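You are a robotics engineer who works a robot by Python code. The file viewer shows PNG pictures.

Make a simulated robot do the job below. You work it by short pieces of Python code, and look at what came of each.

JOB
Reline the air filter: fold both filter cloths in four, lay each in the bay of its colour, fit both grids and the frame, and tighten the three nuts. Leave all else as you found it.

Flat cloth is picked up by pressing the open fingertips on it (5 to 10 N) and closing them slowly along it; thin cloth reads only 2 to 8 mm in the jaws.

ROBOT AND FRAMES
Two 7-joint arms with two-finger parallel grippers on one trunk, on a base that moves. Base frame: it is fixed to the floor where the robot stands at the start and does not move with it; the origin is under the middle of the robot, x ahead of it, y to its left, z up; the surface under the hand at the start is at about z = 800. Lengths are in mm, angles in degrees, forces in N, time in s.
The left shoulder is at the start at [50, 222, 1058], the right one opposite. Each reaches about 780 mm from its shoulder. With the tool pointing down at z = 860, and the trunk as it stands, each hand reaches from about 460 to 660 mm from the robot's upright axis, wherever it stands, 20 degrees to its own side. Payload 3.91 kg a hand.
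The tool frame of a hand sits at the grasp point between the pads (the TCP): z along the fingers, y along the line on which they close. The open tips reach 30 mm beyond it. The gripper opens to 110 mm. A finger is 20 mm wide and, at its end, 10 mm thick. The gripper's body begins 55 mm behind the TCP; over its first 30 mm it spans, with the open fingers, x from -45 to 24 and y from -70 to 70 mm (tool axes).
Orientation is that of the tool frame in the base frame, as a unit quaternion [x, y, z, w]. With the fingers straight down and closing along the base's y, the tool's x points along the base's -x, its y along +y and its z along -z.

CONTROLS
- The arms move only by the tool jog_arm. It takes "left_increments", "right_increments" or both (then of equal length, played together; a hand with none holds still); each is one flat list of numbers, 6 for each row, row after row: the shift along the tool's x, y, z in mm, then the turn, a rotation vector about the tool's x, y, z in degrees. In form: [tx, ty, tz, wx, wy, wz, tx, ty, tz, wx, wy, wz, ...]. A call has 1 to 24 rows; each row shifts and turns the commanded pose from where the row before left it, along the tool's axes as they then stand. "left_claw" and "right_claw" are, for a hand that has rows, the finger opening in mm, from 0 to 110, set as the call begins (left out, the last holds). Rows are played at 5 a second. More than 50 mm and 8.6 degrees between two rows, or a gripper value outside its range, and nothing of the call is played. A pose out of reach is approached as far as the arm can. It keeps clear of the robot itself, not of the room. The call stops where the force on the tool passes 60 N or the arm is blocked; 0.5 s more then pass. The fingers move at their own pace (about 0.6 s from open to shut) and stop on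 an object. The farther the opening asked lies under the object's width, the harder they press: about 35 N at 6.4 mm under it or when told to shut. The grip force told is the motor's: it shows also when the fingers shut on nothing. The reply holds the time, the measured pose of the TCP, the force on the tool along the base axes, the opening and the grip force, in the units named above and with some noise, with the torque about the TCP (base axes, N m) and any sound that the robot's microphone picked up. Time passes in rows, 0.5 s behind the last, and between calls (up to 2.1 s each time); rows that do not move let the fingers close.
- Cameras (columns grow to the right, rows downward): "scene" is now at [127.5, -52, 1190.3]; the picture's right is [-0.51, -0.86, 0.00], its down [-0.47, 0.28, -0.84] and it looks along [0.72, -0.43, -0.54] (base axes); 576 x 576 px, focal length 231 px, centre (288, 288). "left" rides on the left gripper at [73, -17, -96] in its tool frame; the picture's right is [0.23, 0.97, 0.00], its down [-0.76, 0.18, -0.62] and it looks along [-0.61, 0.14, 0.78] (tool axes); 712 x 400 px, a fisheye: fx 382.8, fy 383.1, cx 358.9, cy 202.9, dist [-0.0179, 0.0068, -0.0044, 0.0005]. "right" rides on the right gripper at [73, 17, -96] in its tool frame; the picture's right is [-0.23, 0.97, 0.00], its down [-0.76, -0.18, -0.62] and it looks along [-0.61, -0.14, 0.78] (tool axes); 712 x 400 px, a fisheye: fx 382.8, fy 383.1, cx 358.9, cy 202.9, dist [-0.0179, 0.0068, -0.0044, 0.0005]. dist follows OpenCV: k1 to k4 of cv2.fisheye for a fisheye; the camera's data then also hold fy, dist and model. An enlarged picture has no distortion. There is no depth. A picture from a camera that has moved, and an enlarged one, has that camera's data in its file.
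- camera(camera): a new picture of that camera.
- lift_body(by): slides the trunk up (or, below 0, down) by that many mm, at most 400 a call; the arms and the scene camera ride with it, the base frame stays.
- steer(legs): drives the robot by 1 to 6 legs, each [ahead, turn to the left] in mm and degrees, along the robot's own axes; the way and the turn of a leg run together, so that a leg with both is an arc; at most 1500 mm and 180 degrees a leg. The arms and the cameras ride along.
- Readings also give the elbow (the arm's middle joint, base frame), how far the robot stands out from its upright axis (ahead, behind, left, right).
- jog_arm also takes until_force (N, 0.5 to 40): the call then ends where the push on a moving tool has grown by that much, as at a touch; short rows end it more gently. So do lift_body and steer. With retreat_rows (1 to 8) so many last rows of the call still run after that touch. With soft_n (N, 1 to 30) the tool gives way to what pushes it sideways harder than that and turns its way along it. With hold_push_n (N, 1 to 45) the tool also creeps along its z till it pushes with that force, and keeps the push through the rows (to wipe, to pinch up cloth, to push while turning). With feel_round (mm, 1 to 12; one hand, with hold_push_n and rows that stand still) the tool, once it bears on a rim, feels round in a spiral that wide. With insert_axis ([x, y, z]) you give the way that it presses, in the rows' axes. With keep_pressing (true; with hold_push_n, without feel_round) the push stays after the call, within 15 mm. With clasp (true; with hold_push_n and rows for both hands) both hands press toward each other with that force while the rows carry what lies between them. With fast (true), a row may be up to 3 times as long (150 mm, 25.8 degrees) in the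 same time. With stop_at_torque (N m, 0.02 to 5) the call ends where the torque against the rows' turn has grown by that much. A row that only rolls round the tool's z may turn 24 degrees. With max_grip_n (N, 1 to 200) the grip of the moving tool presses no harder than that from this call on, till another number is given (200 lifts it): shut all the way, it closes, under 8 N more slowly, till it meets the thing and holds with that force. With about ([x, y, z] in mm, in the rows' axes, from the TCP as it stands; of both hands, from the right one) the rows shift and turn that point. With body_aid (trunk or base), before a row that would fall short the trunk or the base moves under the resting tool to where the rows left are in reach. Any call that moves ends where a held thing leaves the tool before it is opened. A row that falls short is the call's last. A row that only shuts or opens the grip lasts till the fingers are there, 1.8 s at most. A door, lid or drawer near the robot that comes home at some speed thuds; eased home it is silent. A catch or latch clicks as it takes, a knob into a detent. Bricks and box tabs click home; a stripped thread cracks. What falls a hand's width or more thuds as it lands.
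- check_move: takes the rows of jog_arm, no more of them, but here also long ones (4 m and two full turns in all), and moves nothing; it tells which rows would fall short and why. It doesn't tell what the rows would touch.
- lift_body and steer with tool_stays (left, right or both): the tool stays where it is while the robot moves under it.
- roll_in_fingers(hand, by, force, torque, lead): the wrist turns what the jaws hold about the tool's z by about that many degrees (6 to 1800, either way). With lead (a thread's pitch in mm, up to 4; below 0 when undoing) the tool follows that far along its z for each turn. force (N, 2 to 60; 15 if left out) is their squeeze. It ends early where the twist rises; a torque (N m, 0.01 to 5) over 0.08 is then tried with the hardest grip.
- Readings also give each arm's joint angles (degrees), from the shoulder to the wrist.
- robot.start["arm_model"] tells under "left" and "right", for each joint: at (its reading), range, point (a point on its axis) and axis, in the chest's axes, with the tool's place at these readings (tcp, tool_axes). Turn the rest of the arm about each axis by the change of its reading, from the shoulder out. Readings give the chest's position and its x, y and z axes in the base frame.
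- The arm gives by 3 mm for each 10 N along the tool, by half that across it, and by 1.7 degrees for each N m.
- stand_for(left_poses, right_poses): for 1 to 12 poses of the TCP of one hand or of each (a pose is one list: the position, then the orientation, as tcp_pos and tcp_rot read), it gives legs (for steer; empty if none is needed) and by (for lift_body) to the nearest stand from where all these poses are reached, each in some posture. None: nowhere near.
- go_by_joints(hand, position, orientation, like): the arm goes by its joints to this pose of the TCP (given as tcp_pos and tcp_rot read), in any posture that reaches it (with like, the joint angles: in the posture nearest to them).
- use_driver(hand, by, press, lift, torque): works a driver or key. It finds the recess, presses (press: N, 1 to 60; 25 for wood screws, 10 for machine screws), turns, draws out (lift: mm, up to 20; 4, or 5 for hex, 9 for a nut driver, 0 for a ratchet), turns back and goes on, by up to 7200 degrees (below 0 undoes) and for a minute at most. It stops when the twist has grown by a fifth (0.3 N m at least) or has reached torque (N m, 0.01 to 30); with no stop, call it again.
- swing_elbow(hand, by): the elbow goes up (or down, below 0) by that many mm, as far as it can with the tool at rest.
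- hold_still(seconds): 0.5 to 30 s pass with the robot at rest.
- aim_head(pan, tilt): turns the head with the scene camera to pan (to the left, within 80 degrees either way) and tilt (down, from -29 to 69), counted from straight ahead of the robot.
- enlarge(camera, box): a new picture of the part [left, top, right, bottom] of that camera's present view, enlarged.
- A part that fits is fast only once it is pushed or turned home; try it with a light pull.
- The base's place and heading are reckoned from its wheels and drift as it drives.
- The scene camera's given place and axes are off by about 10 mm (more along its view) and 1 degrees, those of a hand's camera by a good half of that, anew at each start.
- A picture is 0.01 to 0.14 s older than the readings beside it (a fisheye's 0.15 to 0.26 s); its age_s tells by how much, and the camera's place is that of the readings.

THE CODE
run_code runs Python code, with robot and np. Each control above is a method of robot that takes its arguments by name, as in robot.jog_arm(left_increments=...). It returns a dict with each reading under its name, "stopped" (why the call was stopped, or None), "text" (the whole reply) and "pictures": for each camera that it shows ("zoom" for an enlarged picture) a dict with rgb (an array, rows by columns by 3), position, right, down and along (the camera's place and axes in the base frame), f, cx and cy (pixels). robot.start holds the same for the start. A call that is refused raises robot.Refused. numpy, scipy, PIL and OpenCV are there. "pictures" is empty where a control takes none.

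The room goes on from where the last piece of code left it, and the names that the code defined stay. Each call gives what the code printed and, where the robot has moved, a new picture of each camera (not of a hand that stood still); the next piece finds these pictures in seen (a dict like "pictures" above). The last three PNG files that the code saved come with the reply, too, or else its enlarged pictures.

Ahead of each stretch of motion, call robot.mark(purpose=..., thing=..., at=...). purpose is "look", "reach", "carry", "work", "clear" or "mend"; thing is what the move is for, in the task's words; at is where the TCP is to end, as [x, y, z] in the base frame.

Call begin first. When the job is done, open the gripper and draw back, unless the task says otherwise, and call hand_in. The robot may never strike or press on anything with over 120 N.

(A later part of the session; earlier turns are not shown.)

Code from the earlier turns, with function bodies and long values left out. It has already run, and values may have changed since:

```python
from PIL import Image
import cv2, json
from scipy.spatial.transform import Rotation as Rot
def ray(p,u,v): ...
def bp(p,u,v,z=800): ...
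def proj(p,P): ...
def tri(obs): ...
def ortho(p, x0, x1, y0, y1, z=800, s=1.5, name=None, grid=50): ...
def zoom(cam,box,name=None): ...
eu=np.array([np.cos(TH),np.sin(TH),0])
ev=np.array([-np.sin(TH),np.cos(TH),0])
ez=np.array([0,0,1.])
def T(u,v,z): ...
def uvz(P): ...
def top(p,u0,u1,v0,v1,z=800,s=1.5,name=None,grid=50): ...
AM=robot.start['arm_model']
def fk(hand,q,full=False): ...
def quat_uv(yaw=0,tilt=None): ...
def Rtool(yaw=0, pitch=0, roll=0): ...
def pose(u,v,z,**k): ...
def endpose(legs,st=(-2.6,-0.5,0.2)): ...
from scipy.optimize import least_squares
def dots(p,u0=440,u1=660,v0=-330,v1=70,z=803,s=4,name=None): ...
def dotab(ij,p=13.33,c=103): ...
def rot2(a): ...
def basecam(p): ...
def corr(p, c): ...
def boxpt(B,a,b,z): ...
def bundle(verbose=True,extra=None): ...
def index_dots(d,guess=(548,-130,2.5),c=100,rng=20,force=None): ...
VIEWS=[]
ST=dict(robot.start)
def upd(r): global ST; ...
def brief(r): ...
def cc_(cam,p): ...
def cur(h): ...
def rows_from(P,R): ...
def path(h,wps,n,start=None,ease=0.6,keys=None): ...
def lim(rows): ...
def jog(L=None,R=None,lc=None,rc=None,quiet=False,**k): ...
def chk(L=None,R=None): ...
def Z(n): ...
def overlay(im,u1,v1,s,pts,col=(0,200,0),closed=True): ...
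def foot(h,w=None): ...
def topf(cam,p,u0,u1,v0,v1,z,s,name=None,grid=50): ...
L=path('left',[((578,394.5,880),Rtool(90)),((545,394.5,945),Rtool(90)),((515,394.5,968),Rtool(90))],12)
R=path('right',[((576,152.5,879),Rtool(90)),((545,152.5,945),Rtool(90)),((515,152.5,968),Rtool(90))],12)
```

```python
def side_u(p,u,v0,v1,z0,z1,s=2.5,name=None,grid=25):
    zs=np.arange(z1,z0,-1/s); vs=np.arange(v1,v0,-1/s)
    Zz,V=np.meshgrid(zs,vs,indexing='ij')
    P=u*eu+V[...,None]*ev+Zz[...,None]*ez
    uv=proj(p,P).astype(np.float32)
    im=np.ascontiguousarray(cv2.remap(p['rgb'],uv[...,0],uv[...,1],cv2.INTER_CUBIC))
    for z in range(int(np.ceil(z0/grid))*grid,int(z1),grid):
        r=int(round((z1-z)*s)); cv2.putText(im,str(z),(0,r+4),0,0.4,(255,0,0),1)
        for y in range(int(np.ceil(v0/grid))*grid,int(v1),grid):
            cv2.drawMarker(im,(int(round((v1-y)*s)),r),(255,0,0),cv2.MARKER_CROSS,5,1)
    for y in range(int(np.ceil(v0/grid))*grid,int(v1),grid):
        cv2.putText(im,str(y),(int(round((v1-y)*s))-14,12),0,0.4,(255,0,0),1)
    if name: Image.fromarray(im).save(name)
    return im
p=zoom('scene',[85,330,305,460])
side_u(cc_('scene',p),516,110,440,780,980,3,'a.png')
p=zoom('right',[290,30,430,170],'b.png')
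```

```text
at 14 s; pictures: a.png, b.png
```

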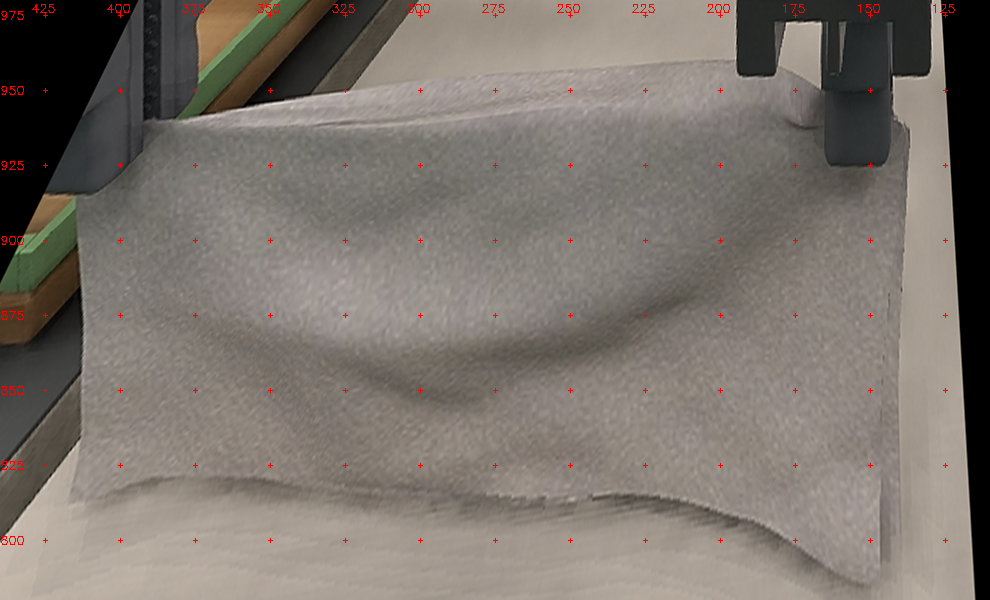

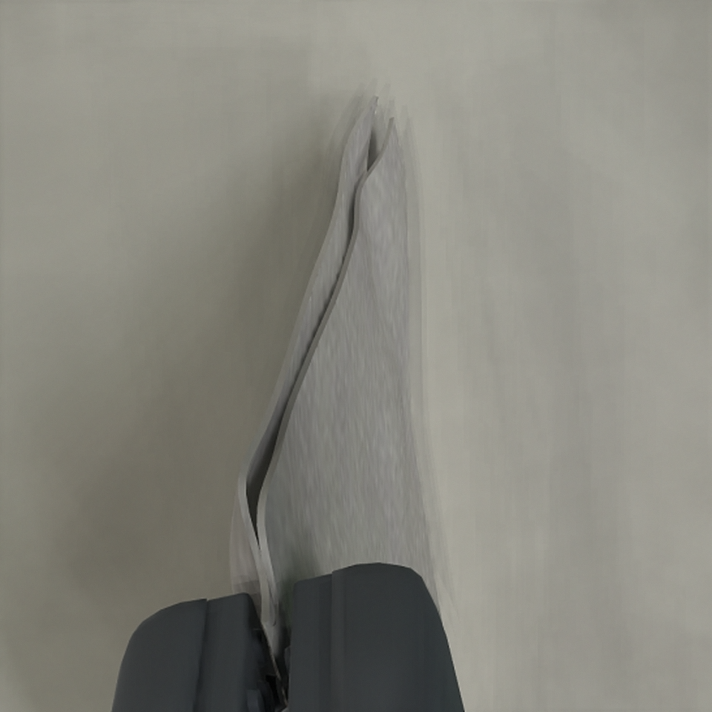

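```python
def tipw(u,v,z,R): 
    return (tuple(uvz(T(u,v,z)-R.apply([0,0,30]))),R)
ZT=801.0
prof=[(541,120,-2),(574,96,-4),(608,63,-6),(636,29,-8),(652,7,-8)]
L=path('left',[tipw(u,396,ZT+h,Rtool(90,pitch=t)) for u,h,t in prof],14,ease=0.4)
R=path('right',[tipw(u,150,ZT+h,Rtool(90,pitch=t)) for u,h,t in prof],14,ease=0.4)
chk(L,R)
robot.mark(purpose='work',thing='white filter cloth',at=list(T(656,396,838)))
r=jog(L,R)
p=zoom('scene',[90,270,330,510],'a.png')
```

```text
[(14, np.float64(16.8), np.float64(0.7)), (14, np.float64(16.8), np.float64(0.7))] every row is in reach
t=17.1 stop=None
 left uvz [655.7 395.9 840.7] F [ 0.3 -1.2  0.6] w 2.7 g 28.6 q [ 86. -12. -89.  32.  88. -96.  98.]
 right uvz [656.2 151.6 837.7] F [ 0.4  1.2 -0.2] w 2.0 g 34.9 q [-59. 133.  43. 111. 112. -63.  -7.]
 base uv [204.3 103.9] head 35.4 chest z 1059.0
 > left joints allow a turn about the tool's z of: [270.0, -70.0] | right joints allow a turn about the tool's z of: [190.0, -160.0]
at 17 s; pictures: scene, right, left, a.png
```

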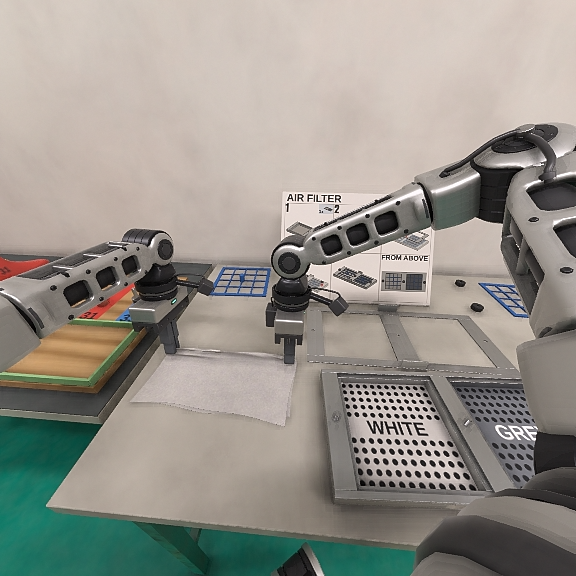

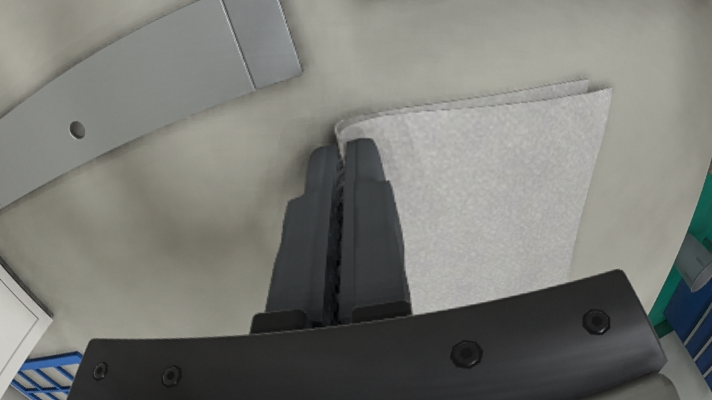

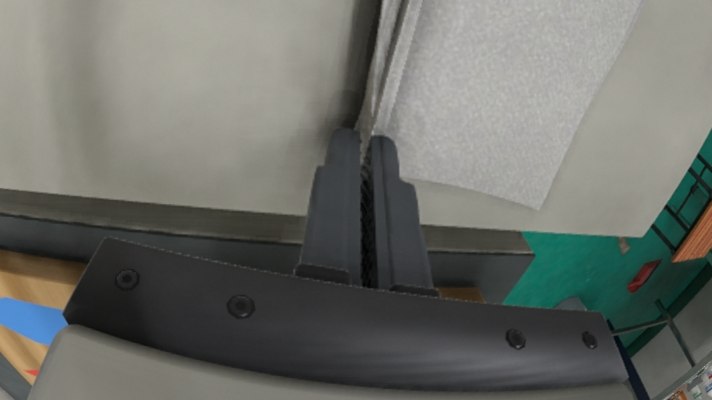

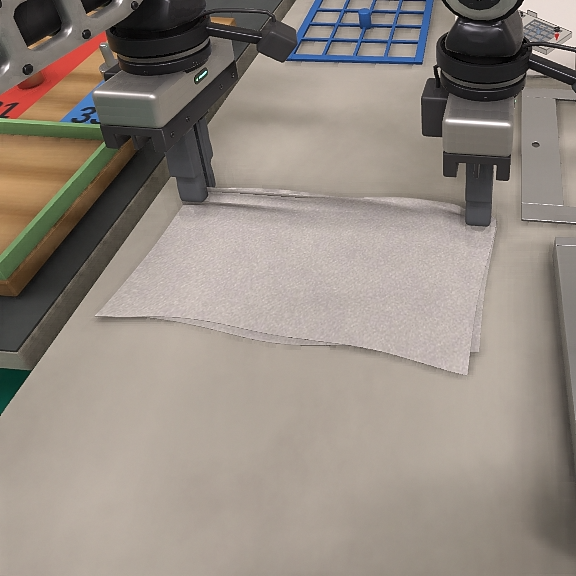

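```python
robot.mark(purpose='clear',thing='white filter cloth',at=list(T(672,390,890)))
L=Z(2)+path('left',[tipw(666,396,ZT+14,Rtool(90,pitch=-4)),tipw(674,394,ZT+32,Rtool(90)),tipw(668,388,ZT+60,Rtool(84))],6,ease=0.4)
R=Z(2)+path('right',[tipw(666,151,ZT+12,Rtool(90,pitch=-4)),tipw(674,153,ZT+32,Rtool(90)),tipw(672,160,ZT+60,Rtool(96))],6,ease=0.4)
r=jog(L,R,20,20)
p=zoom('scene',[110,280,320,490],'a.png')
top(cc_('scene',p),480,720,100,450,803,2.8,'b.png',25)
```

```text
t=19.4 stop=None
 left uvz [667.9 388.8 889.9] F [ 0.5 -0.5  0.1] w 20.5 g 0.1 q [ 91.  -6. -87.  45.  88. -93. 100.]
 right uvz [672.2 158.1 891.1] F [ 0.1 -0.3 -0.9] w 20.1 g 0.1 q [-51. 134.  45. 111. 111. -68. -10.]
 base uv [204.3 103.9] head 35.4 chest z 1058.8
 > left joints allow a turn about the tool's z of: [270.0, -70.0] | right joints allow a turn about the tool's z of: [190.0, -160.0]
at 19 s; pictures: scene, right, left, a.png, b.png
```

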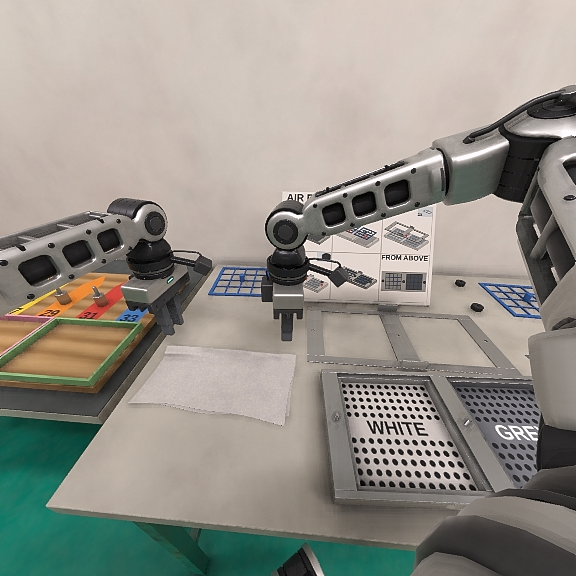

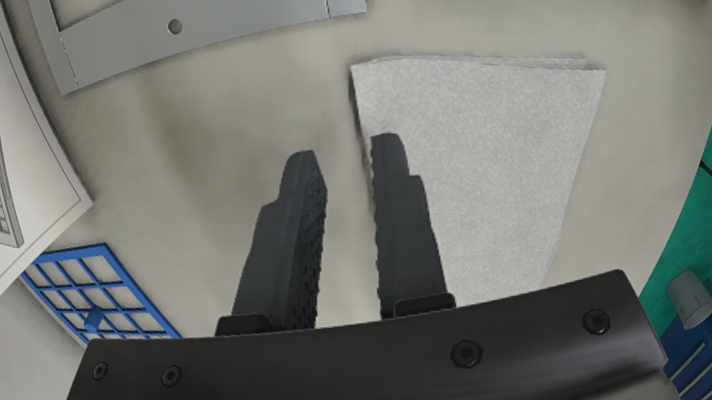

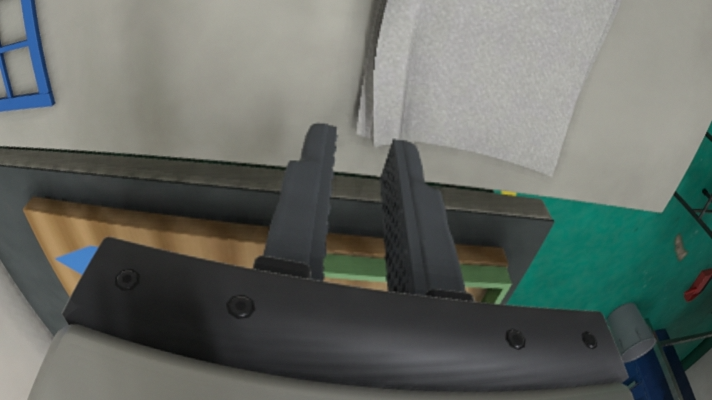

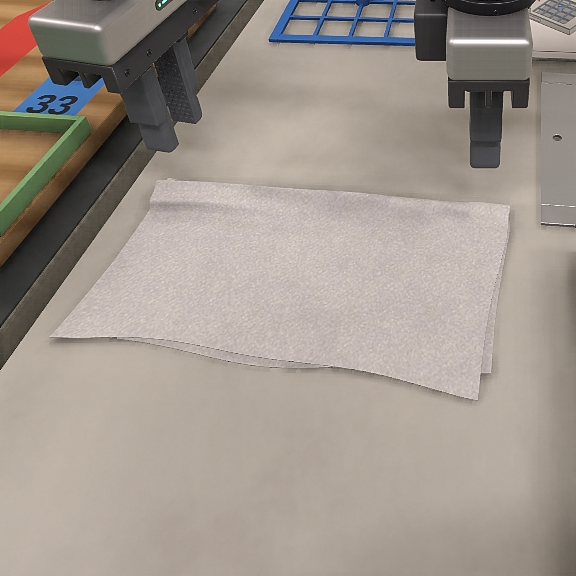

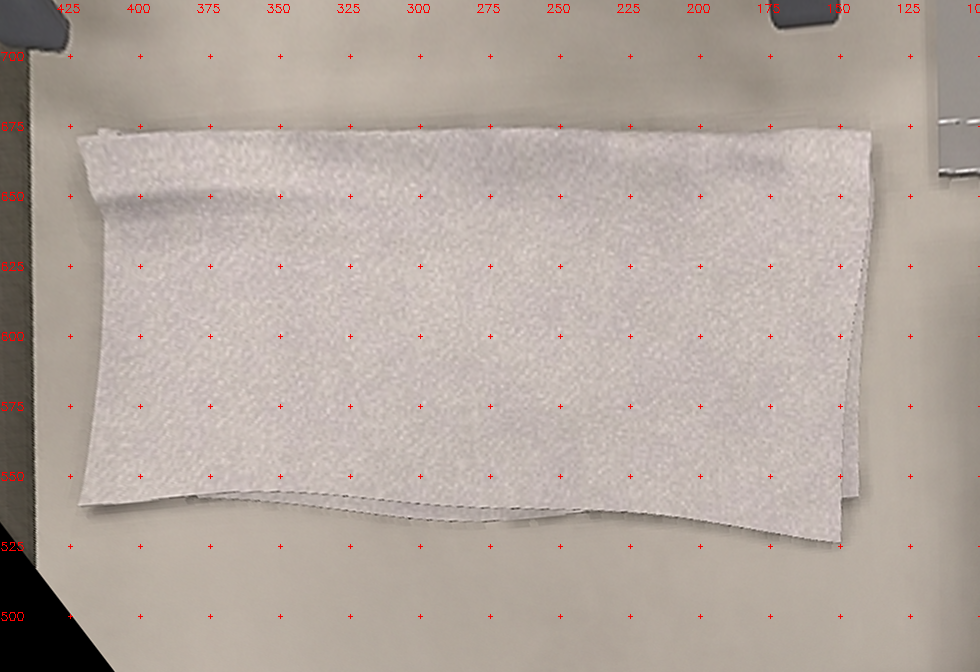

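```python
p1=zoom('left',[320,0,480,160],'a.png')
p2=zoom('scene',[150,330,210,390],'b.png')
p3=zoom('right',[330,30,470,170],'c.png')
```

```text
at 19 s; pictures: a.png, b.png, c.png
```

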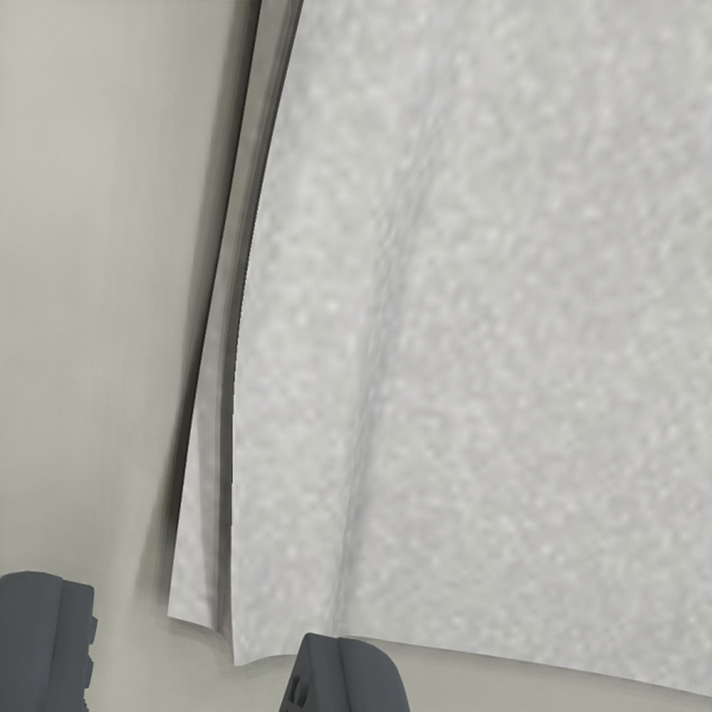

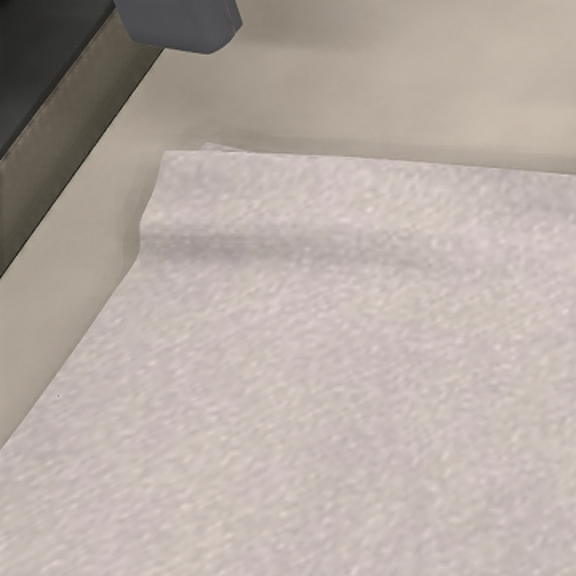

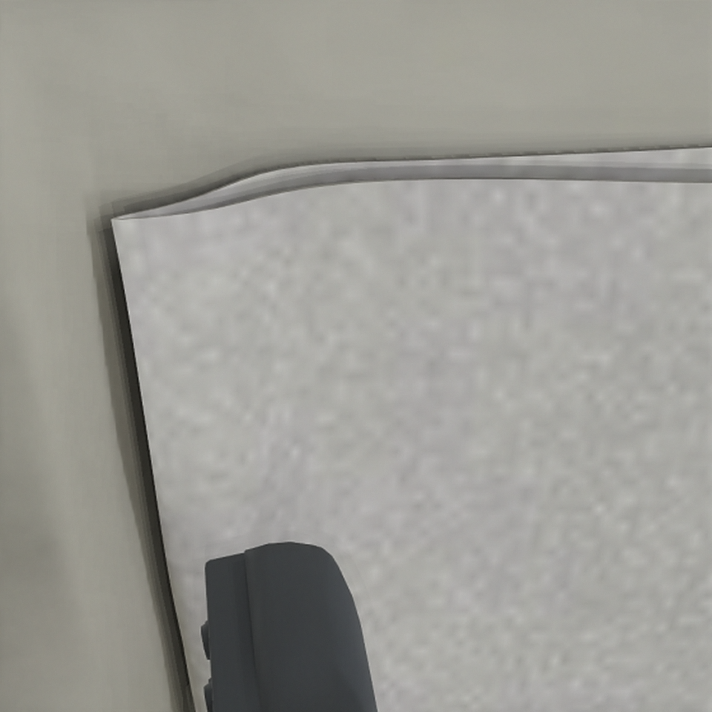

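```python
L=path('left',[((585,350,885),Rtool(20)),((552,279,858),Rtool(0))],14,keys=[0,0.65,1])
R=path('right',[((674,195,885),Rtool(160)),((658,279,858),Rtool(180))],14,keys=[0,0.65,1])
chk(L,R)
for t in (5,10):
    L2=path('left',[((580,350,885),Rtool(20,pitch=t)),tipw(552,279,828,Rtool(0,pitch=t))],14,keys=[0,0.65,1])
    R2=path('right',[((678,195,885),Rtool(160,pitch=-t)),tipw(658,279,828,Rtool(180,pitch=-t))],14,keys=[0,0.65,1])
    chk(L2,R2)
```

```text
[(14, np.float64(18.6), np.float64(9.4)), (14, np.float64(20.4), np.float64(9.4))] right hand would fall short: row 12, 13, 14 (row 12: joint 1, 2 at its end (1 is at the shoulder); short by 9.0 mm and 1.0 degrees; the last pose is in reach with the trunk moved by -50.0 mm; with body_aid the robot looks for a place from which the rows are in reach)
[(14, np.float64(18.4), np.float64(9.4)), (14, np.float64(20.4), np.float64(9.4))] right hand would fall short: row 12, 13, 14 (row 12: joint 1, 2 at its end (1 is at the shoulder); short by 10.0 mm and 2.0 degrees; the last pose is in reach with the trunk moved by -50.0 mm; with body_aid the robot looks for a place from which the rows are in reach)
[(14, np.float64(18.6), np.float64(9.5)), (14, np.float64(20.3), np.float64(9.5))] right hand would fall short: row 12, 13, 14 (row 12: joint 1, 2 at its end (1 is at the shoulder); short by 14.0 mm and 2.0 degrees; the last pose is in reach with the trunk moved by -50.0 mm; with body_aid the robot looks for a place from which the rows are in reach)
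at 19 s; pictures: scene
```

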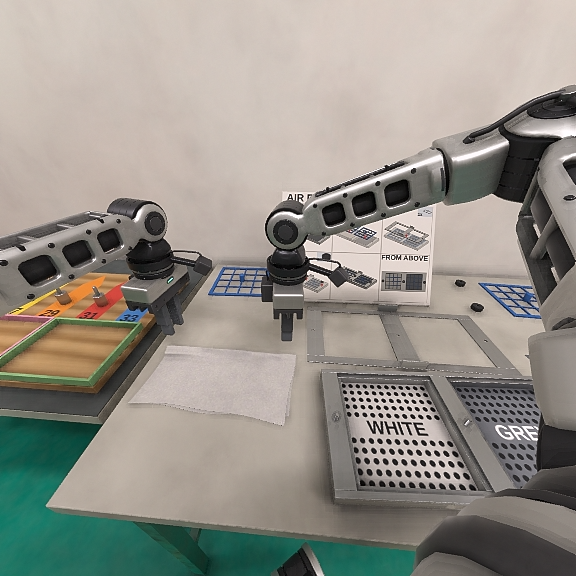

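```python
def chest():
    return np.array(ST['chest position'],float),np.array(ST['chest axes'],float).T
def chest_at(u,v,head,z=1059):
    return T(u,v,z),Rot.from_euler('z',head-20,degrees=True).as_matrix()
def ik(h,P,R,q0,ch=None,w=0.02,margin=3):
    c,Rc=ch or chest(); Pl=Rc.T@(P-c); Rl=Rc.T@R.as_matrix()
    rg=np.array(AM[h]['range']); lo=rg[:,0]+margin; hi=rg[:,1]-margin
    q0=np.clip(np.array(q0,float),lo+.1,hi-.1)
    def f(q):
        p,r=fk(h,q); return np.concatenate([p-Pl,np.degrees(Rot.from_matrix(r@Rl.T).as_rotvec())*3,w*(q-q0)])
    s=least_squares(f,q0,bounds=(lo,hi))
    return s.x,float(np.linalg.norm(s.fun[:6]))
def fkw(h,q,ch=None):
    c,Rc=ch or chest(); p,r,pts,_=fk(h,q,True); return Rc@p+c,Rot.from_matrix(Rc@r),pts@Rc.T+c
qr=np.array(ST['right_joint angles']); print(uvz(fkw('right',qr)[0]),uvz(ST['right_tcp_pos']))
for tgt in [((658,279,832),180),((674,195,885),160),((672,160,900),110),((640,279,990),180)]:
    for q0 in (qr,[90,10,88,80,-88,-90,0],[90,10,88,80,90,-90,0]):
        q,e=ik('right',T(*tgt[0]),Rtool(tgt[1]),q0); print(tgt,q,round(e,1),'elbow',uvz(fkw('right',q)[2][3]))
```

```text
[671.2 158.  892.2] [672.2 158.1 891.1]
((658, 279, 832), 180) [-63.  144.   49.8 105.6 105.6 -52.5 -86.1] 47.0 elbow [ 653.   -46.5 1160.7]
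((658, 279, 832), 180) [ 112.2  -20.   144.    76.2 -113.9  -75.8  169. ] 100.2 elbow [ 538.5  183.2 1151.1]
((658, 279, 832), 180) [  58.4   23.8  -52.2   92.3   60.  -112.   -91.7] 0.0 elbow [632.6   8.7 923.3]
((674, 195, 885), 160) [-59.2 138.6  52.7 105.4 108.8 -69.9 -71.4] 0.0 elbow [ 648.6  -77.3 1168. ]
((674, 195, 885), 160) [ 130.3  -20.   144.   104.6 -112.4  -65.3  169. ] 74.8 elbow [ 504.5  158.9 1229.9]
((674, 195, 885), 160) [  65.1   42.   -54.2  105.4   76.2 -112.   -69.6] 0.0 elbow [656.6 -74.1 971.5]
((672, 160, 900), 110) [-51.2 133.7  46.6 110.9 110.6 -69.7 -23.6] 0.0 elbow [ 636.  -110.8 1183.5]
((672, 160, 900), 110) [ 133.5  -20.   144.   102.8 -125.   -66.7 -126.2] 53.9 elbow [ 496.4  153.1 1242.3]
((672, 160, 900), 110) [  65.9   49.   -53.3  110.9   81.1 -112.   -19.4] 0.0 elbow [ 655.  -108.5  984.9]
((640, 279, 990), 180) [-63.  144.   77.   98.3 111.5 -84.5 -84.6] 23.6 elbow [ 649.7  -44.7 1169.3]
((640, 279, 990), 180) [ 133.9  -20.   144.    80.7 -122.2  -90.1  169. ] 115.6 elbow [ 495.4  152.4 1243.7]
((640, 279, 990), 180) [  91.2   27.6  -68.5   91.2   91.6 -112.   -80.4] 0.0 elbow [ 664.7   12.4 1071.6]
at 19 s; pictures: none, as the robot has not moved
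```

```python
ql=np.array(ST['left_joint angles'])
def test(ch,items):
    for h,p,R in items:
        q,e=ik(h,T(*p),R,ql if h=='left' else qr,ch)
        print('  ',h,p,np.round(q),'ERR %.0f'%e if e>0.5 else '')
for cz in (1059,1000,970):
    print(cz,'fold2')
    test(chest_at(203,104,35.5,cz),[('left',(552,279,830),Rtool(0)),('right',(658,279,830),Rtool(180)),('left',(552,279,990),Rtool(0)),('right',(658,279,990),Rtool(180)),('left',(560,300,990),Rtool(-40)),('right',(625,215,990),Rtool(140))])
    for hd in (0,-20):
        print(cz,'lay',hd)
        test(chest_at(203,104,hd,cz),[('left',(465,22,985),Rtool(-87)),('right',(470,-84,985),Rtool(93)),('left',(600,28,840),Rtool(-87,pitch=-15)),('right',(605,-78,840),Rtool(93,pitch=-15))])
```

```text
1059 fold2
   left (552, 279, 830) [ 86.   4. -93.  91.  86. -87.  51.] 
   right (658, 279, 830) [-63. 144.  49. 106. 105. -52. -86.] ERR 48
   left (552, 279, 990) [  98.    2.  -76.   86.   97. -105.   50.] 
   right (658, 279, 990) [-63. 144.  76.  95. 111. -84. -88.] ERR 24
   left (560, 300, 990) [  97.    4.  -76.   84.   96. -105.    6.] 
   right (625, 215, 990) [-48. 143.  61. 106. 121. -81. -47.] 
1059 lay 0
   left (465, 22, 985) [  95.   -4.  -71.  105.  100. -107.   24.] 
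   right (470, -84, 985) [-33. 126.  59. 138. 124. -81. -21.] 
   left (600, 28, 840) [ 81.  -2. -85.  72.  94. -97. -13.] 
   right (605, -78, 840) [-63. 144.  47. 103. 120. -69. -44.] ERR 8
1059 lay -20
   left (465, 22, 985) [  93.   14.  -68.  120.  104. -108.   42.] 
   right (470, -84, 985) [-63. 144.  87. 123. 115. -87. -27.] ERR 6
   left (600, 28, 840) [ 79.  27. -83.  96.  96. -94.   2.] 
   right (605, -78, 840) [-63. 144.  56. 111. 114. -53. -50.] ERR 109
1000 fold2
   left (552, 279, 830) [ 90.   4. -86.  91.  90. -94.  51.] 
   right (658, 279, 830) [-63. 144.  59. 102. 108. -65. -87.] ERR 33
   left (552, 279, 990) [ 103.    0.  -71.   80.  101. -111.   48.] 
   right (658, 279, 990) [-63. 144.  85.  91. 112. -94. -88.] ERR 29
   left (560, 300, 990) [ 102.    2.  -70.   78.   99. -112.    5.] 
   right (625, 215, 990) [-44. 144.  65. 100. 126. -89. -49.] 
1000 lay 0
   left (465, 22, 985) [ 101.   -6.  -64.   99.  105. -112.   24.] 
   right (470, -84, 985) [-28. 126.  65. 131. 133. -89. -24.] 
   left (600, 28, 840) [  86.   -2.  -79.   72.   97. -103.  -11.] 
   right (605, -78, 840) [-60. 143.  55. 101. 123. -80. -43.] 
1000 lay -20
   left (465, 22, 985) [ 100.   13.  -63.  114.  112. -112.   41.] 
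   right (470, -84, 985) [-56. 144.  90. 117. 123. -92. -30.] ERR 9
   left (600, 28, 840) [  82.   26.  -76.   96.  100. -101.    5.] 
   right (605, -78, 840) [-63. 144.  64. 108. 117. -64. -50.] ERR 96
970 fold2
   left (552, 279, 830) [ 92.   4. -83.  90.  92. -97.  51.] 
   right (658, 279, 830) [-63. 144.  64. 100. 110. -71. -87.] ERR 28
   left (552, 279, 990) [ 108.   -1.  -71.   76.  104. -112.   47.] 
   right (658, 279, 990) [-63. 144.  90.  89. 112. -97. -88.] ERR 34
   left (560, 300, 990) [ 108.    1.  -72.   74.  103. -112.    3.] 
   right (625, 215, 990) [-45. 144.  71.  96. 126. -95. -49.] 
970 lay 0
   left (465, 22, 985) [ 106.   -6.  -64.   95.  110. -112.   22.] 
   right (470, -84, 985) [-26. 127.  67. 126. 136. -94. -26.] 
   left (600, 28, 840) [  88.   -3.  -76.   71.   98. -106.  -10.] 
   right (605, -78, 840) [-57. 142.  56. 100. 125. -84. -43.] 
970 lay -20
   left (465, 22, 985) [ 106.   13.  -63.  110.  117. -112.   39.] 
   right (470, -84, 985) [-52. 144.  90. 114. 127. -94. -32.] ERR 12
   left (600, 28, 840) [  84.   25.  -72.   96.  102. -105.    6.] 
   right (605, -78, 840) [-63. 144.  69. 106. 119. -69. -49.] ERR 92
at 19 s; pictures: none, as the robot has not moved
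```

```python
qn=[95,25,-75,91,92,-100,-60]
for tgt in [((670,190,900),160),((660,150,930),140),((650,100,940),140),((658,270,880),180)]:
    q1,e=ik('right',T(*tgt[0]),Rtool(tgt[1]),qn); print(tgt,np.round(q1),round(e,1))
    for s in np.linspace(0,1,9):
        q=qr+(q1-qr)*s; P,R_,pts_=fkw('right',q); print('   ',uvz(P),'z-axis',np.round(uvz(R_.apply([0,0,1])),2),'elbow',uvz(pts_[3]))
```

```text
((670, 190, 900), 160) [ 86.  49. -79. 107.  90. -98. -67.] 0.0
    [671.2 158.  892.2] z-axis [-0.  0. -1.] elbow [ 635.7 -109.8 1184.7]
    [729.6  72.3 923.7] z-axis [ 0.1 -0.  -1. ] elbow [ 603.5 -180.7 1192.1]
    [749.3   1.9 929.2] z-axis [ 0.1  0.  -1. ] elbow [ 574.  -238.2 1167.7]
    [746.5 -31.8 909. ] z-axis [ 0.   0.1 -1. ] elbow [ 557.6 -272.6 1120.6]
    [734.6 -21.3 879.3] z-axis [-0.1  0.2 -1. ] elbow [ 560.1 -278.9 1065.9]
    [719.4  24.5 858.6] z-axis [-0.1  0.2 -1. ] elbow [ 580.8 -257.1 1020.3]
    [701.5  86.9 856.6] z-axis [-0.2  0.2 -1. ] elbow [ 613.  -212.8  998.1]
    [682.9 146.3 872.1] z-axis [-0.2  0.1 -1. ] elbow [ 645.7 -155.5 1007.6]
    [670. 190. 900.] z-axis [-0. -0. -1.] elbow [ 666.7  -95.9 1048.8]
((660, 150, 930), 140) [  89.   56.  -77.  114.   95. -102.  -46.] 0.0
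    [671.2 158.  892.2] z-axis [-0.  0. -1.] elbow [ 635.7 -109.8 1184.7]
    [723.2  75.5 926.8] z-axis [ 0.1 -0.  -1. ] elbow [ 602.9 -177.7 1196.1]
    [739.3   8.  938. ] z-axis [ 0.1  0.  -1. ] elbow [ 572.5 -234.3 1176.8]
    [734.6 -26.5 925.9] z-axis [ 0.   0.1 -1. ] elbow [ 554.4 -270.8 1135. ]
    [721.8 -22.1 904.1] z-axis [-0.   0.2 -1. ] elbow [ 554.5 -282.  1084.5]
    [706.4  13.9 888.7] z-axis [-0.1  0.2 -1. ] elbow [ 572.6 -267.6 1041. ]
    [689.5  65.  888.7] z-axis [-0.2  0.2 -1. ] elbow [ 602.9 -232.1 1018.1]
    [672.4 114.2 903.8] z-axis [-0.1  0.1 -1. ] elbow [ 635.4 -183.8 1024.3]
    [660. 150. 930.] z-axis [-0. -0. -1.] elbow [ 658.3 -132.7 1060.8]
((650, 100, 940), 140) [  90.   66.  -76.  121.   98. -103.  -48.] 0.0
    [671.2 158.  892.2] z-axis [-0.  0. -1.] elbow [ 635.7 -109.8 1184.7]
    [716.6  79.  928.2] z-axis [ 0.1 -0.  -1. ] elbow [ 602.6 -173.1 1200.8]
    [729.5  13.3 944.2] z-axis [ 0.1 -0.  -1. ] elbow [ 571.  -228.1 1188.4]
    [723.  -24.3 939. ] z-axis [ 0.1  0.  -1. ] elbow [ 550. -267. 1154.]
    [708.7 -28.5 923.1] z-axis [-0.   0.1 -1. ] elbow [ 545.4 -284.8 1109.2]
    [692.5  -4.9 910.1] z-axis [-0.1  0.2 -1. ] elbow [ 557.9 -280.6 1067.5]
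    [676.2  33.3 908.3] z-axis [-0.1  0.2 -1. ] elbow [ 583.4 -257.3 1041.5]
    [661.   71.8 919.1] z-axis [-0.1  0.1 -1. ] elbow [ 613.8 -221.4 1039.7]
    [650. 100. 940.] z-axis [-0. -0. -1.] elbow [ 639.  -181.2 1064.9]
((658, 270, 880), 180) [ 86.  34. -82.  95.  87. -96. -84.] 0.0
    [671.2 158.  892.2] z-axis [-0.  0. -1.] elbow [ 635.7 -109.8 1184.7]
    [739.5  66.4 921.7] z-axis [ 0.1  0.  -1. ] elbow [ 603.2 -187.8 1185.1]
    [762.8  -7.7 918.2] z-axis [ 0.1  0.1 -1. ] elbow [ 574.2 -247.1 1149.8]
    [760.6 -35.6 884.9] z-axis [ 0.   0.2 -1. ] elbow [ 560.7 -276.2 1091.1]
    [747.7  -8.7 844.5] z-axis [-0.1  0.3 -1. ] elbow [ 568.2 -270.  1027.8]
    [729.   59.6 820.6] z-axis [-0.2  0.3 -0.9] elbow [ 594.4 -230.5  980.5]
    [704.2 143.2 822.6] z-axis [-0.3  0.3 -0.9] elbow [ 629.2 -166.4  964.5]
    [676.9 217.5 845.2] z-axis [-0.2  0.1 -1. ] elbow [658.7 -90.8 986.4]
    [658. 270. 880.] z-axis [ 0. -0. -1.] elbow [ 669.   -17.3 1042.2]
at 19 s; pictures: none, as the robot has not moved
```

```python
q1,e=ik('right',T(664,170,935),Rtool(150),qn); print(q1)
robot.mark(purpose='reach',thing='white filter cloth',at=list(T(664,170,935)))
r=upd(robot.go_by_joints(hand='right',position=list(map(float,T(664,170,935))),orientation=list(map(float,Rtool(150).as_quat())),like=[float(x) for x in q1])); brief(r)
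L=path('left',[((585,350,885),Rtool(20)),((552,279,858),Rtool(0))],16,keys=[0,0.68,1])
R=path('right',[((668,215,905),Rtool(172)),((658,279,858),Rtool(180))],16,keys=[0,0.68,1])
chk(L,R)
```

```text
[  89.7   51.9  -76.7  109.9   94.3 -102.3  -56. ]
t=24.6 stop=None
 left uvz [667.9 389.  889.7] F [-0.2  0.  -0.6] w 20.5 g 0.0 q [ 92.  -6. -87.  44.  89. -93.  99.]
 right uvz [664.6 171.9 934.8] F [-0.8 -0.9  0.2] w 20.1 g 0.0 q [  89.   51.  -75.  110.   94. -104.  -56.]
 base uv [204.3 103.9] head 35.4 chest z 1056.6
[(16, np.float64(17.4), np.float64(7.9)), (16, np.float64(16.7), np.float64(2.7))] every row is in reach
at 25 s; pictures: scene, right
```

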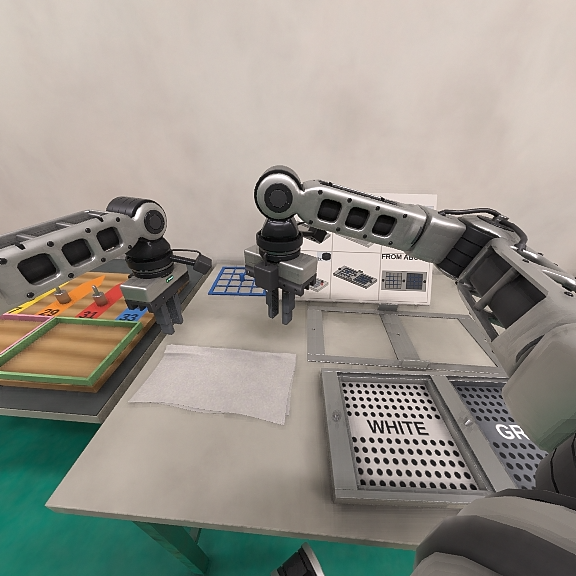

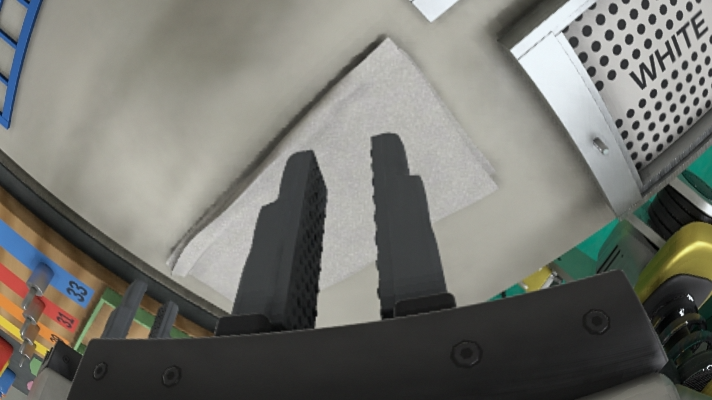

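```python
pz=zoom('right',[540,0,712,190])
ij,px,info=index_dots(dots(pz,v0=-140),guess=(546,-132,3)); print(info)
pr_cal=(pz,ij,px)
robot.mark(purpose='reach',thing='white filter cloth',at=list(T(552,279,858)))
r=jog(L,R,36,36)
a=topf('left',seen['left'],490,700,100,450,803,2.6); b=topf('right',seen['right'],520,730,100,450,803,2.6)
Image.fromarray(np.vstack([b,a])).save('a.png')
```

```text
(array([ 541.1, -130.7]), 0.13, 78, 78, [(1, 2, 10)])
t=28.5 stop=None
 left uvz [552.8 278.1 857.9] F [0.2 0.2 0. ] w 36.7 g 0.0 q [ 87.   4. -89.  91.  87. -91.  51.]
 right uvz [657.9 278.7 858.4] F [-0.9  0.   0.5] w 36.0 g 0.1 q [ 81.  32. -80.  93.  83. -96. -84.]
 base uv [204.3 103.9] head 35.4 chest z 1057.2
 > left joints allow a turn about the tool's z of: [220.0, -120.0] | right joints allow a turn about the tool's z of: [170.0, -80.0]
at 28 s; pictures: scene, right, left, a.png
```

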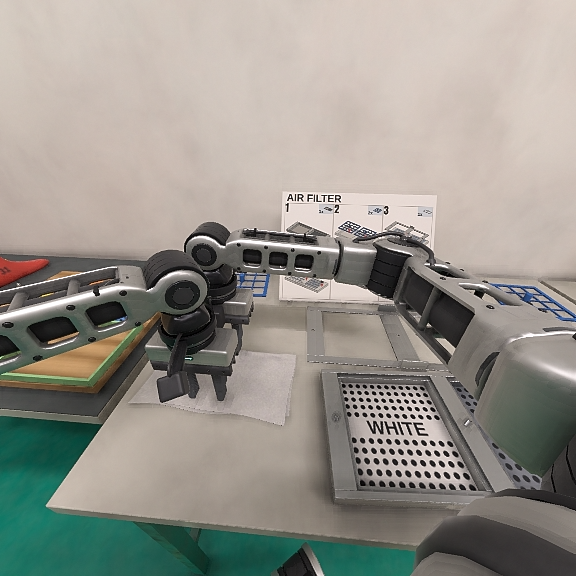

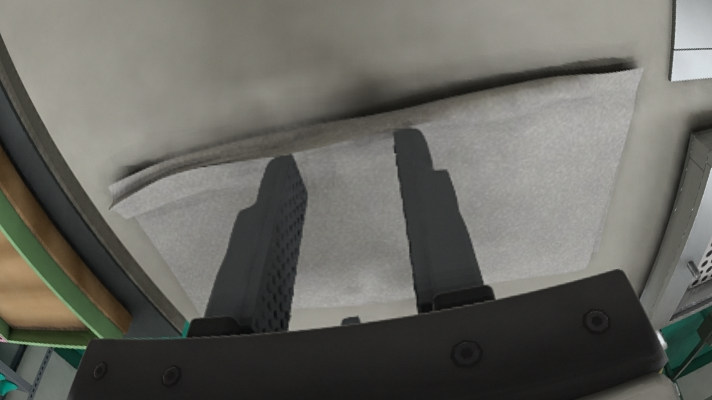

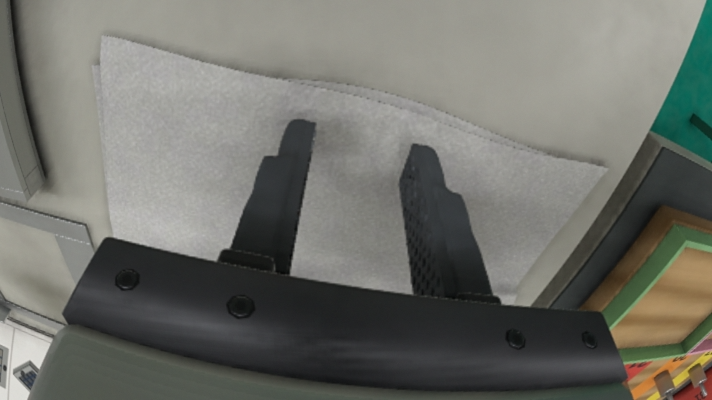

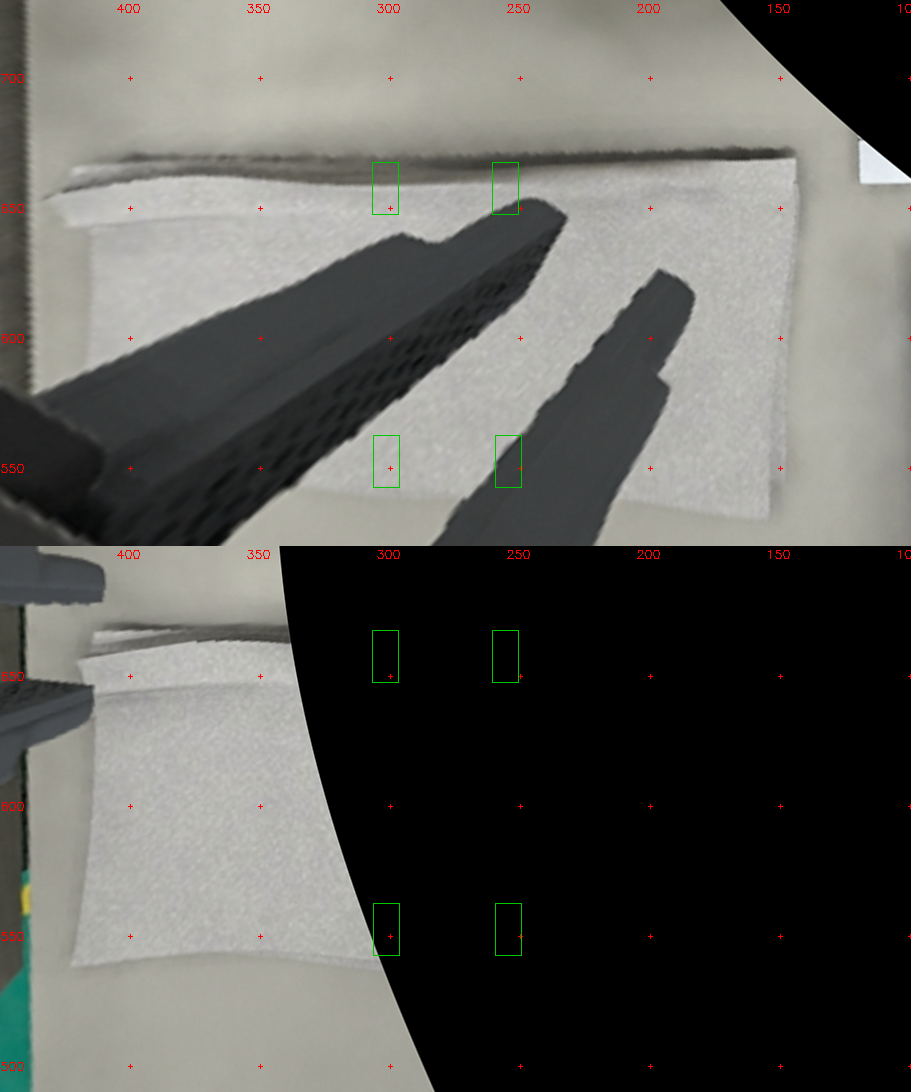

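```python
VIEWS.append(('right',*pr_cal,1))
C,zf,pp,cc,Bs=bundle(); CAL=C
a=topf('left',seen['left'],500,700,100,450,803,2.6); b=topf('right',seen['right'],520,700,100,450,803,2.6)
Image.fromarray(np.vstack([b,a])).save('a.png')
p=zoom('right',[90,60,450,260],'b.png')
```

```text
scene [ 1.05  1.63 -5.86 -0.06  0.56 -0.84] +- [2.03 2.53 3.71 0.07 0.28 0.19]
left [ 3.13  2.02 -5.06  0.21  0.05 -0.39] +- [2.25 2.32 2.69 0.09 0.21 0.26]
right [ 2.68 -3.73  2.76  0.36 -0.05  0.41] +- [1.18 2.05 2.44 0.07 0.21 0.26]
zf,p,c [803.32  13.36 100.96] [3.4  0.12 0.89] box [[ 543.42 -130.42    2.67]
 [ 541.66 -130.71    3.24]] [1.38 1.16 0.33] rms px 0.1794751482767334
E [0.07 0.14 0.2  0.02 0.02 0.02]
at 28 s; pictures: a.png, b.png
```

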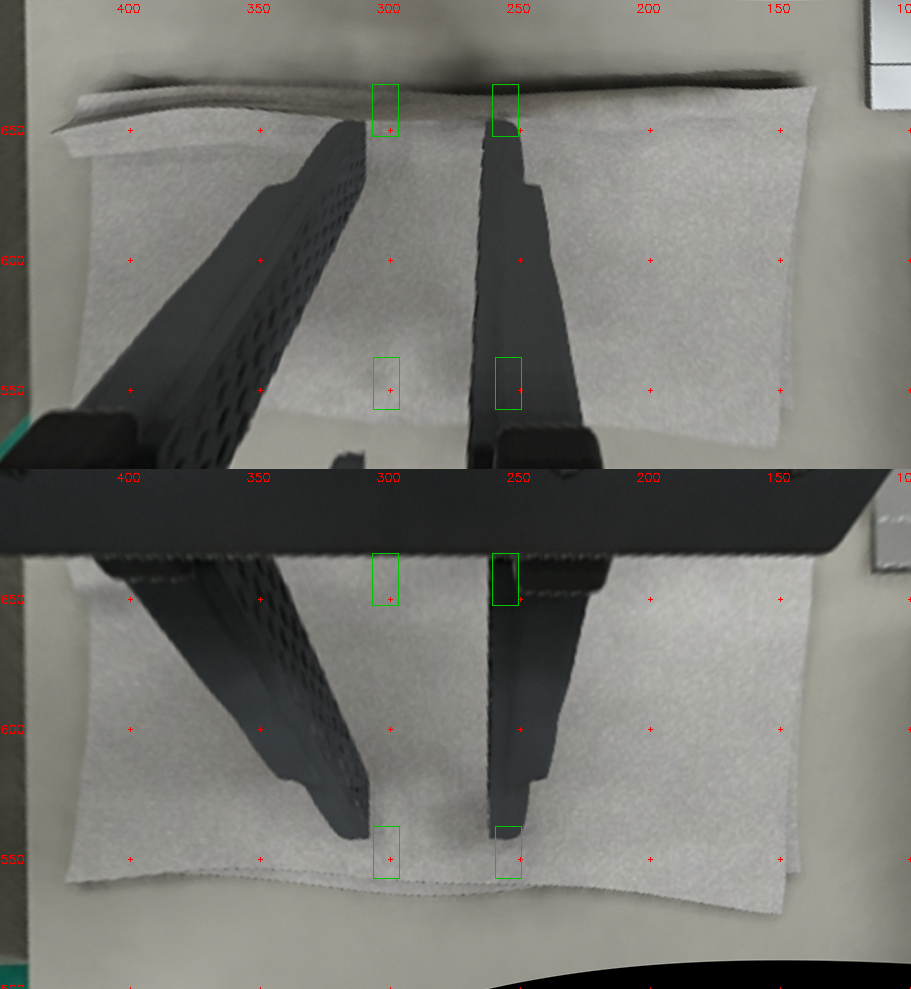

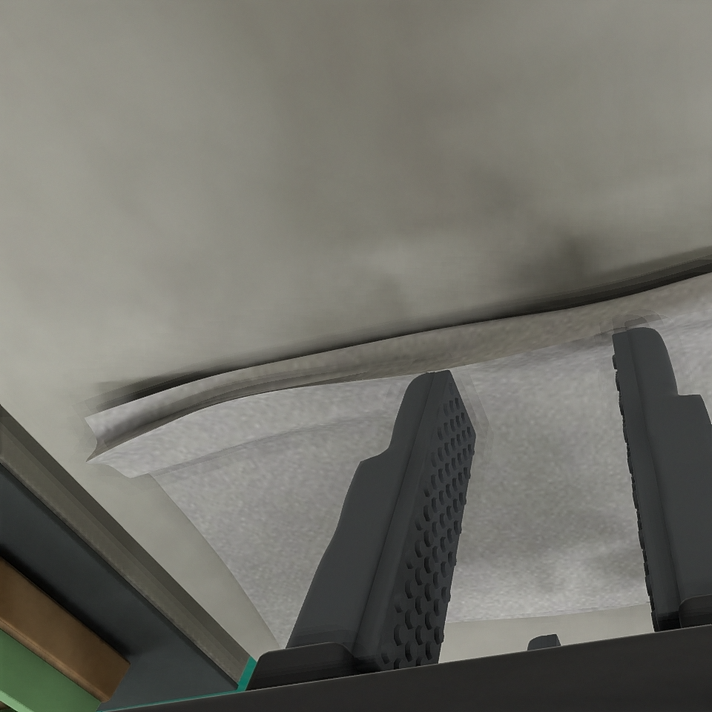

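```python
L=path('left',[((553,280,837),Rtool(0))],3); R=path('right',[((654,280,837),Rtool(180))],3)
chk(L,R)
robot.mark(purpose='reach',thing='white filter cloth',at=list(T(553,280,833)))
r=jog(L,R,until_force=5)
r=jog(Z(5),Z(5),hold_push_n=8)
robot.mark(purpose='work',thing='white filter cloth',at=list(T(553,280,833)))
r=jog(Z(7),Z(7),0,0,hold_push_n=8,max_grip_n=30)
```

```text
[(3, np.float64(9.1), np.float64(0.0)), (3, np.float64(9.4), np.float64(0.1))] every row is in reach
t=29.9 stop=None
 left uvz [551.8 280.8 838.1] F [ 0.2 -0.3  0.2] w 36.7 g 0.0 q [ 85.   4. -90.  91.  85. -90.  51.]
 right uvz [653.3 280.2 836.8] F [ 0.7 -0.7  0.5] w 36.0 g 0.0 q [ 79.  32. -81.  93.  81. -94. -84.]
 base uv [204.3 103.9] head 35.4 chest z 1057.2
 > left joints allow a turn about the tool's z of: [170.0, -120.0] | right joints allow a turn about the tool's z of: [150.0, -80.0]
t=31.2 stop=None
 left uvz [551.6 280.9 832. ] F [-0.6  1.4  9.3] w 36.7 g 0.0 q [ 84.   4. -91.  91.  84. -89.  51.]
 right uvz [654.  280.6 832.1] F [ 0.4 -1.3  8.2] w 35.6 g 0.1 q [ 79.  32. -81.  93.  80. -93. -84.]
 base uv [204.3 103.9] head 35.4 chest z 1059.0
 > left joints allow a turn about the tool's z of: [170.0, -120.0] | right joints allow a turn about the tool's z of: [150.0, -80.0]
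t=33.9 stop=None
 left uvz [551.8 280.7 832.2] F [ 0.2 -0.6  9. ] w 5.8 g 30.1 q [ 84.   5. -90.  91.  84. -89.  51.]
 right uvz [652.2 279.8 833.6] F [0.6 1.2 7.1] w 3.5 g 29.5 q [ 79.  32. -81.  93.  80. -93. -84.]
 base uv [204.3 103.9] head 35.4 chest z 1058.9
 > left joints allow a turn about the tool's z of: [170.0, -120.0] | right joints allow a turn about the tool's z of: [150.0, -80.0]
at 34 s; pictures: scene, right, left
```

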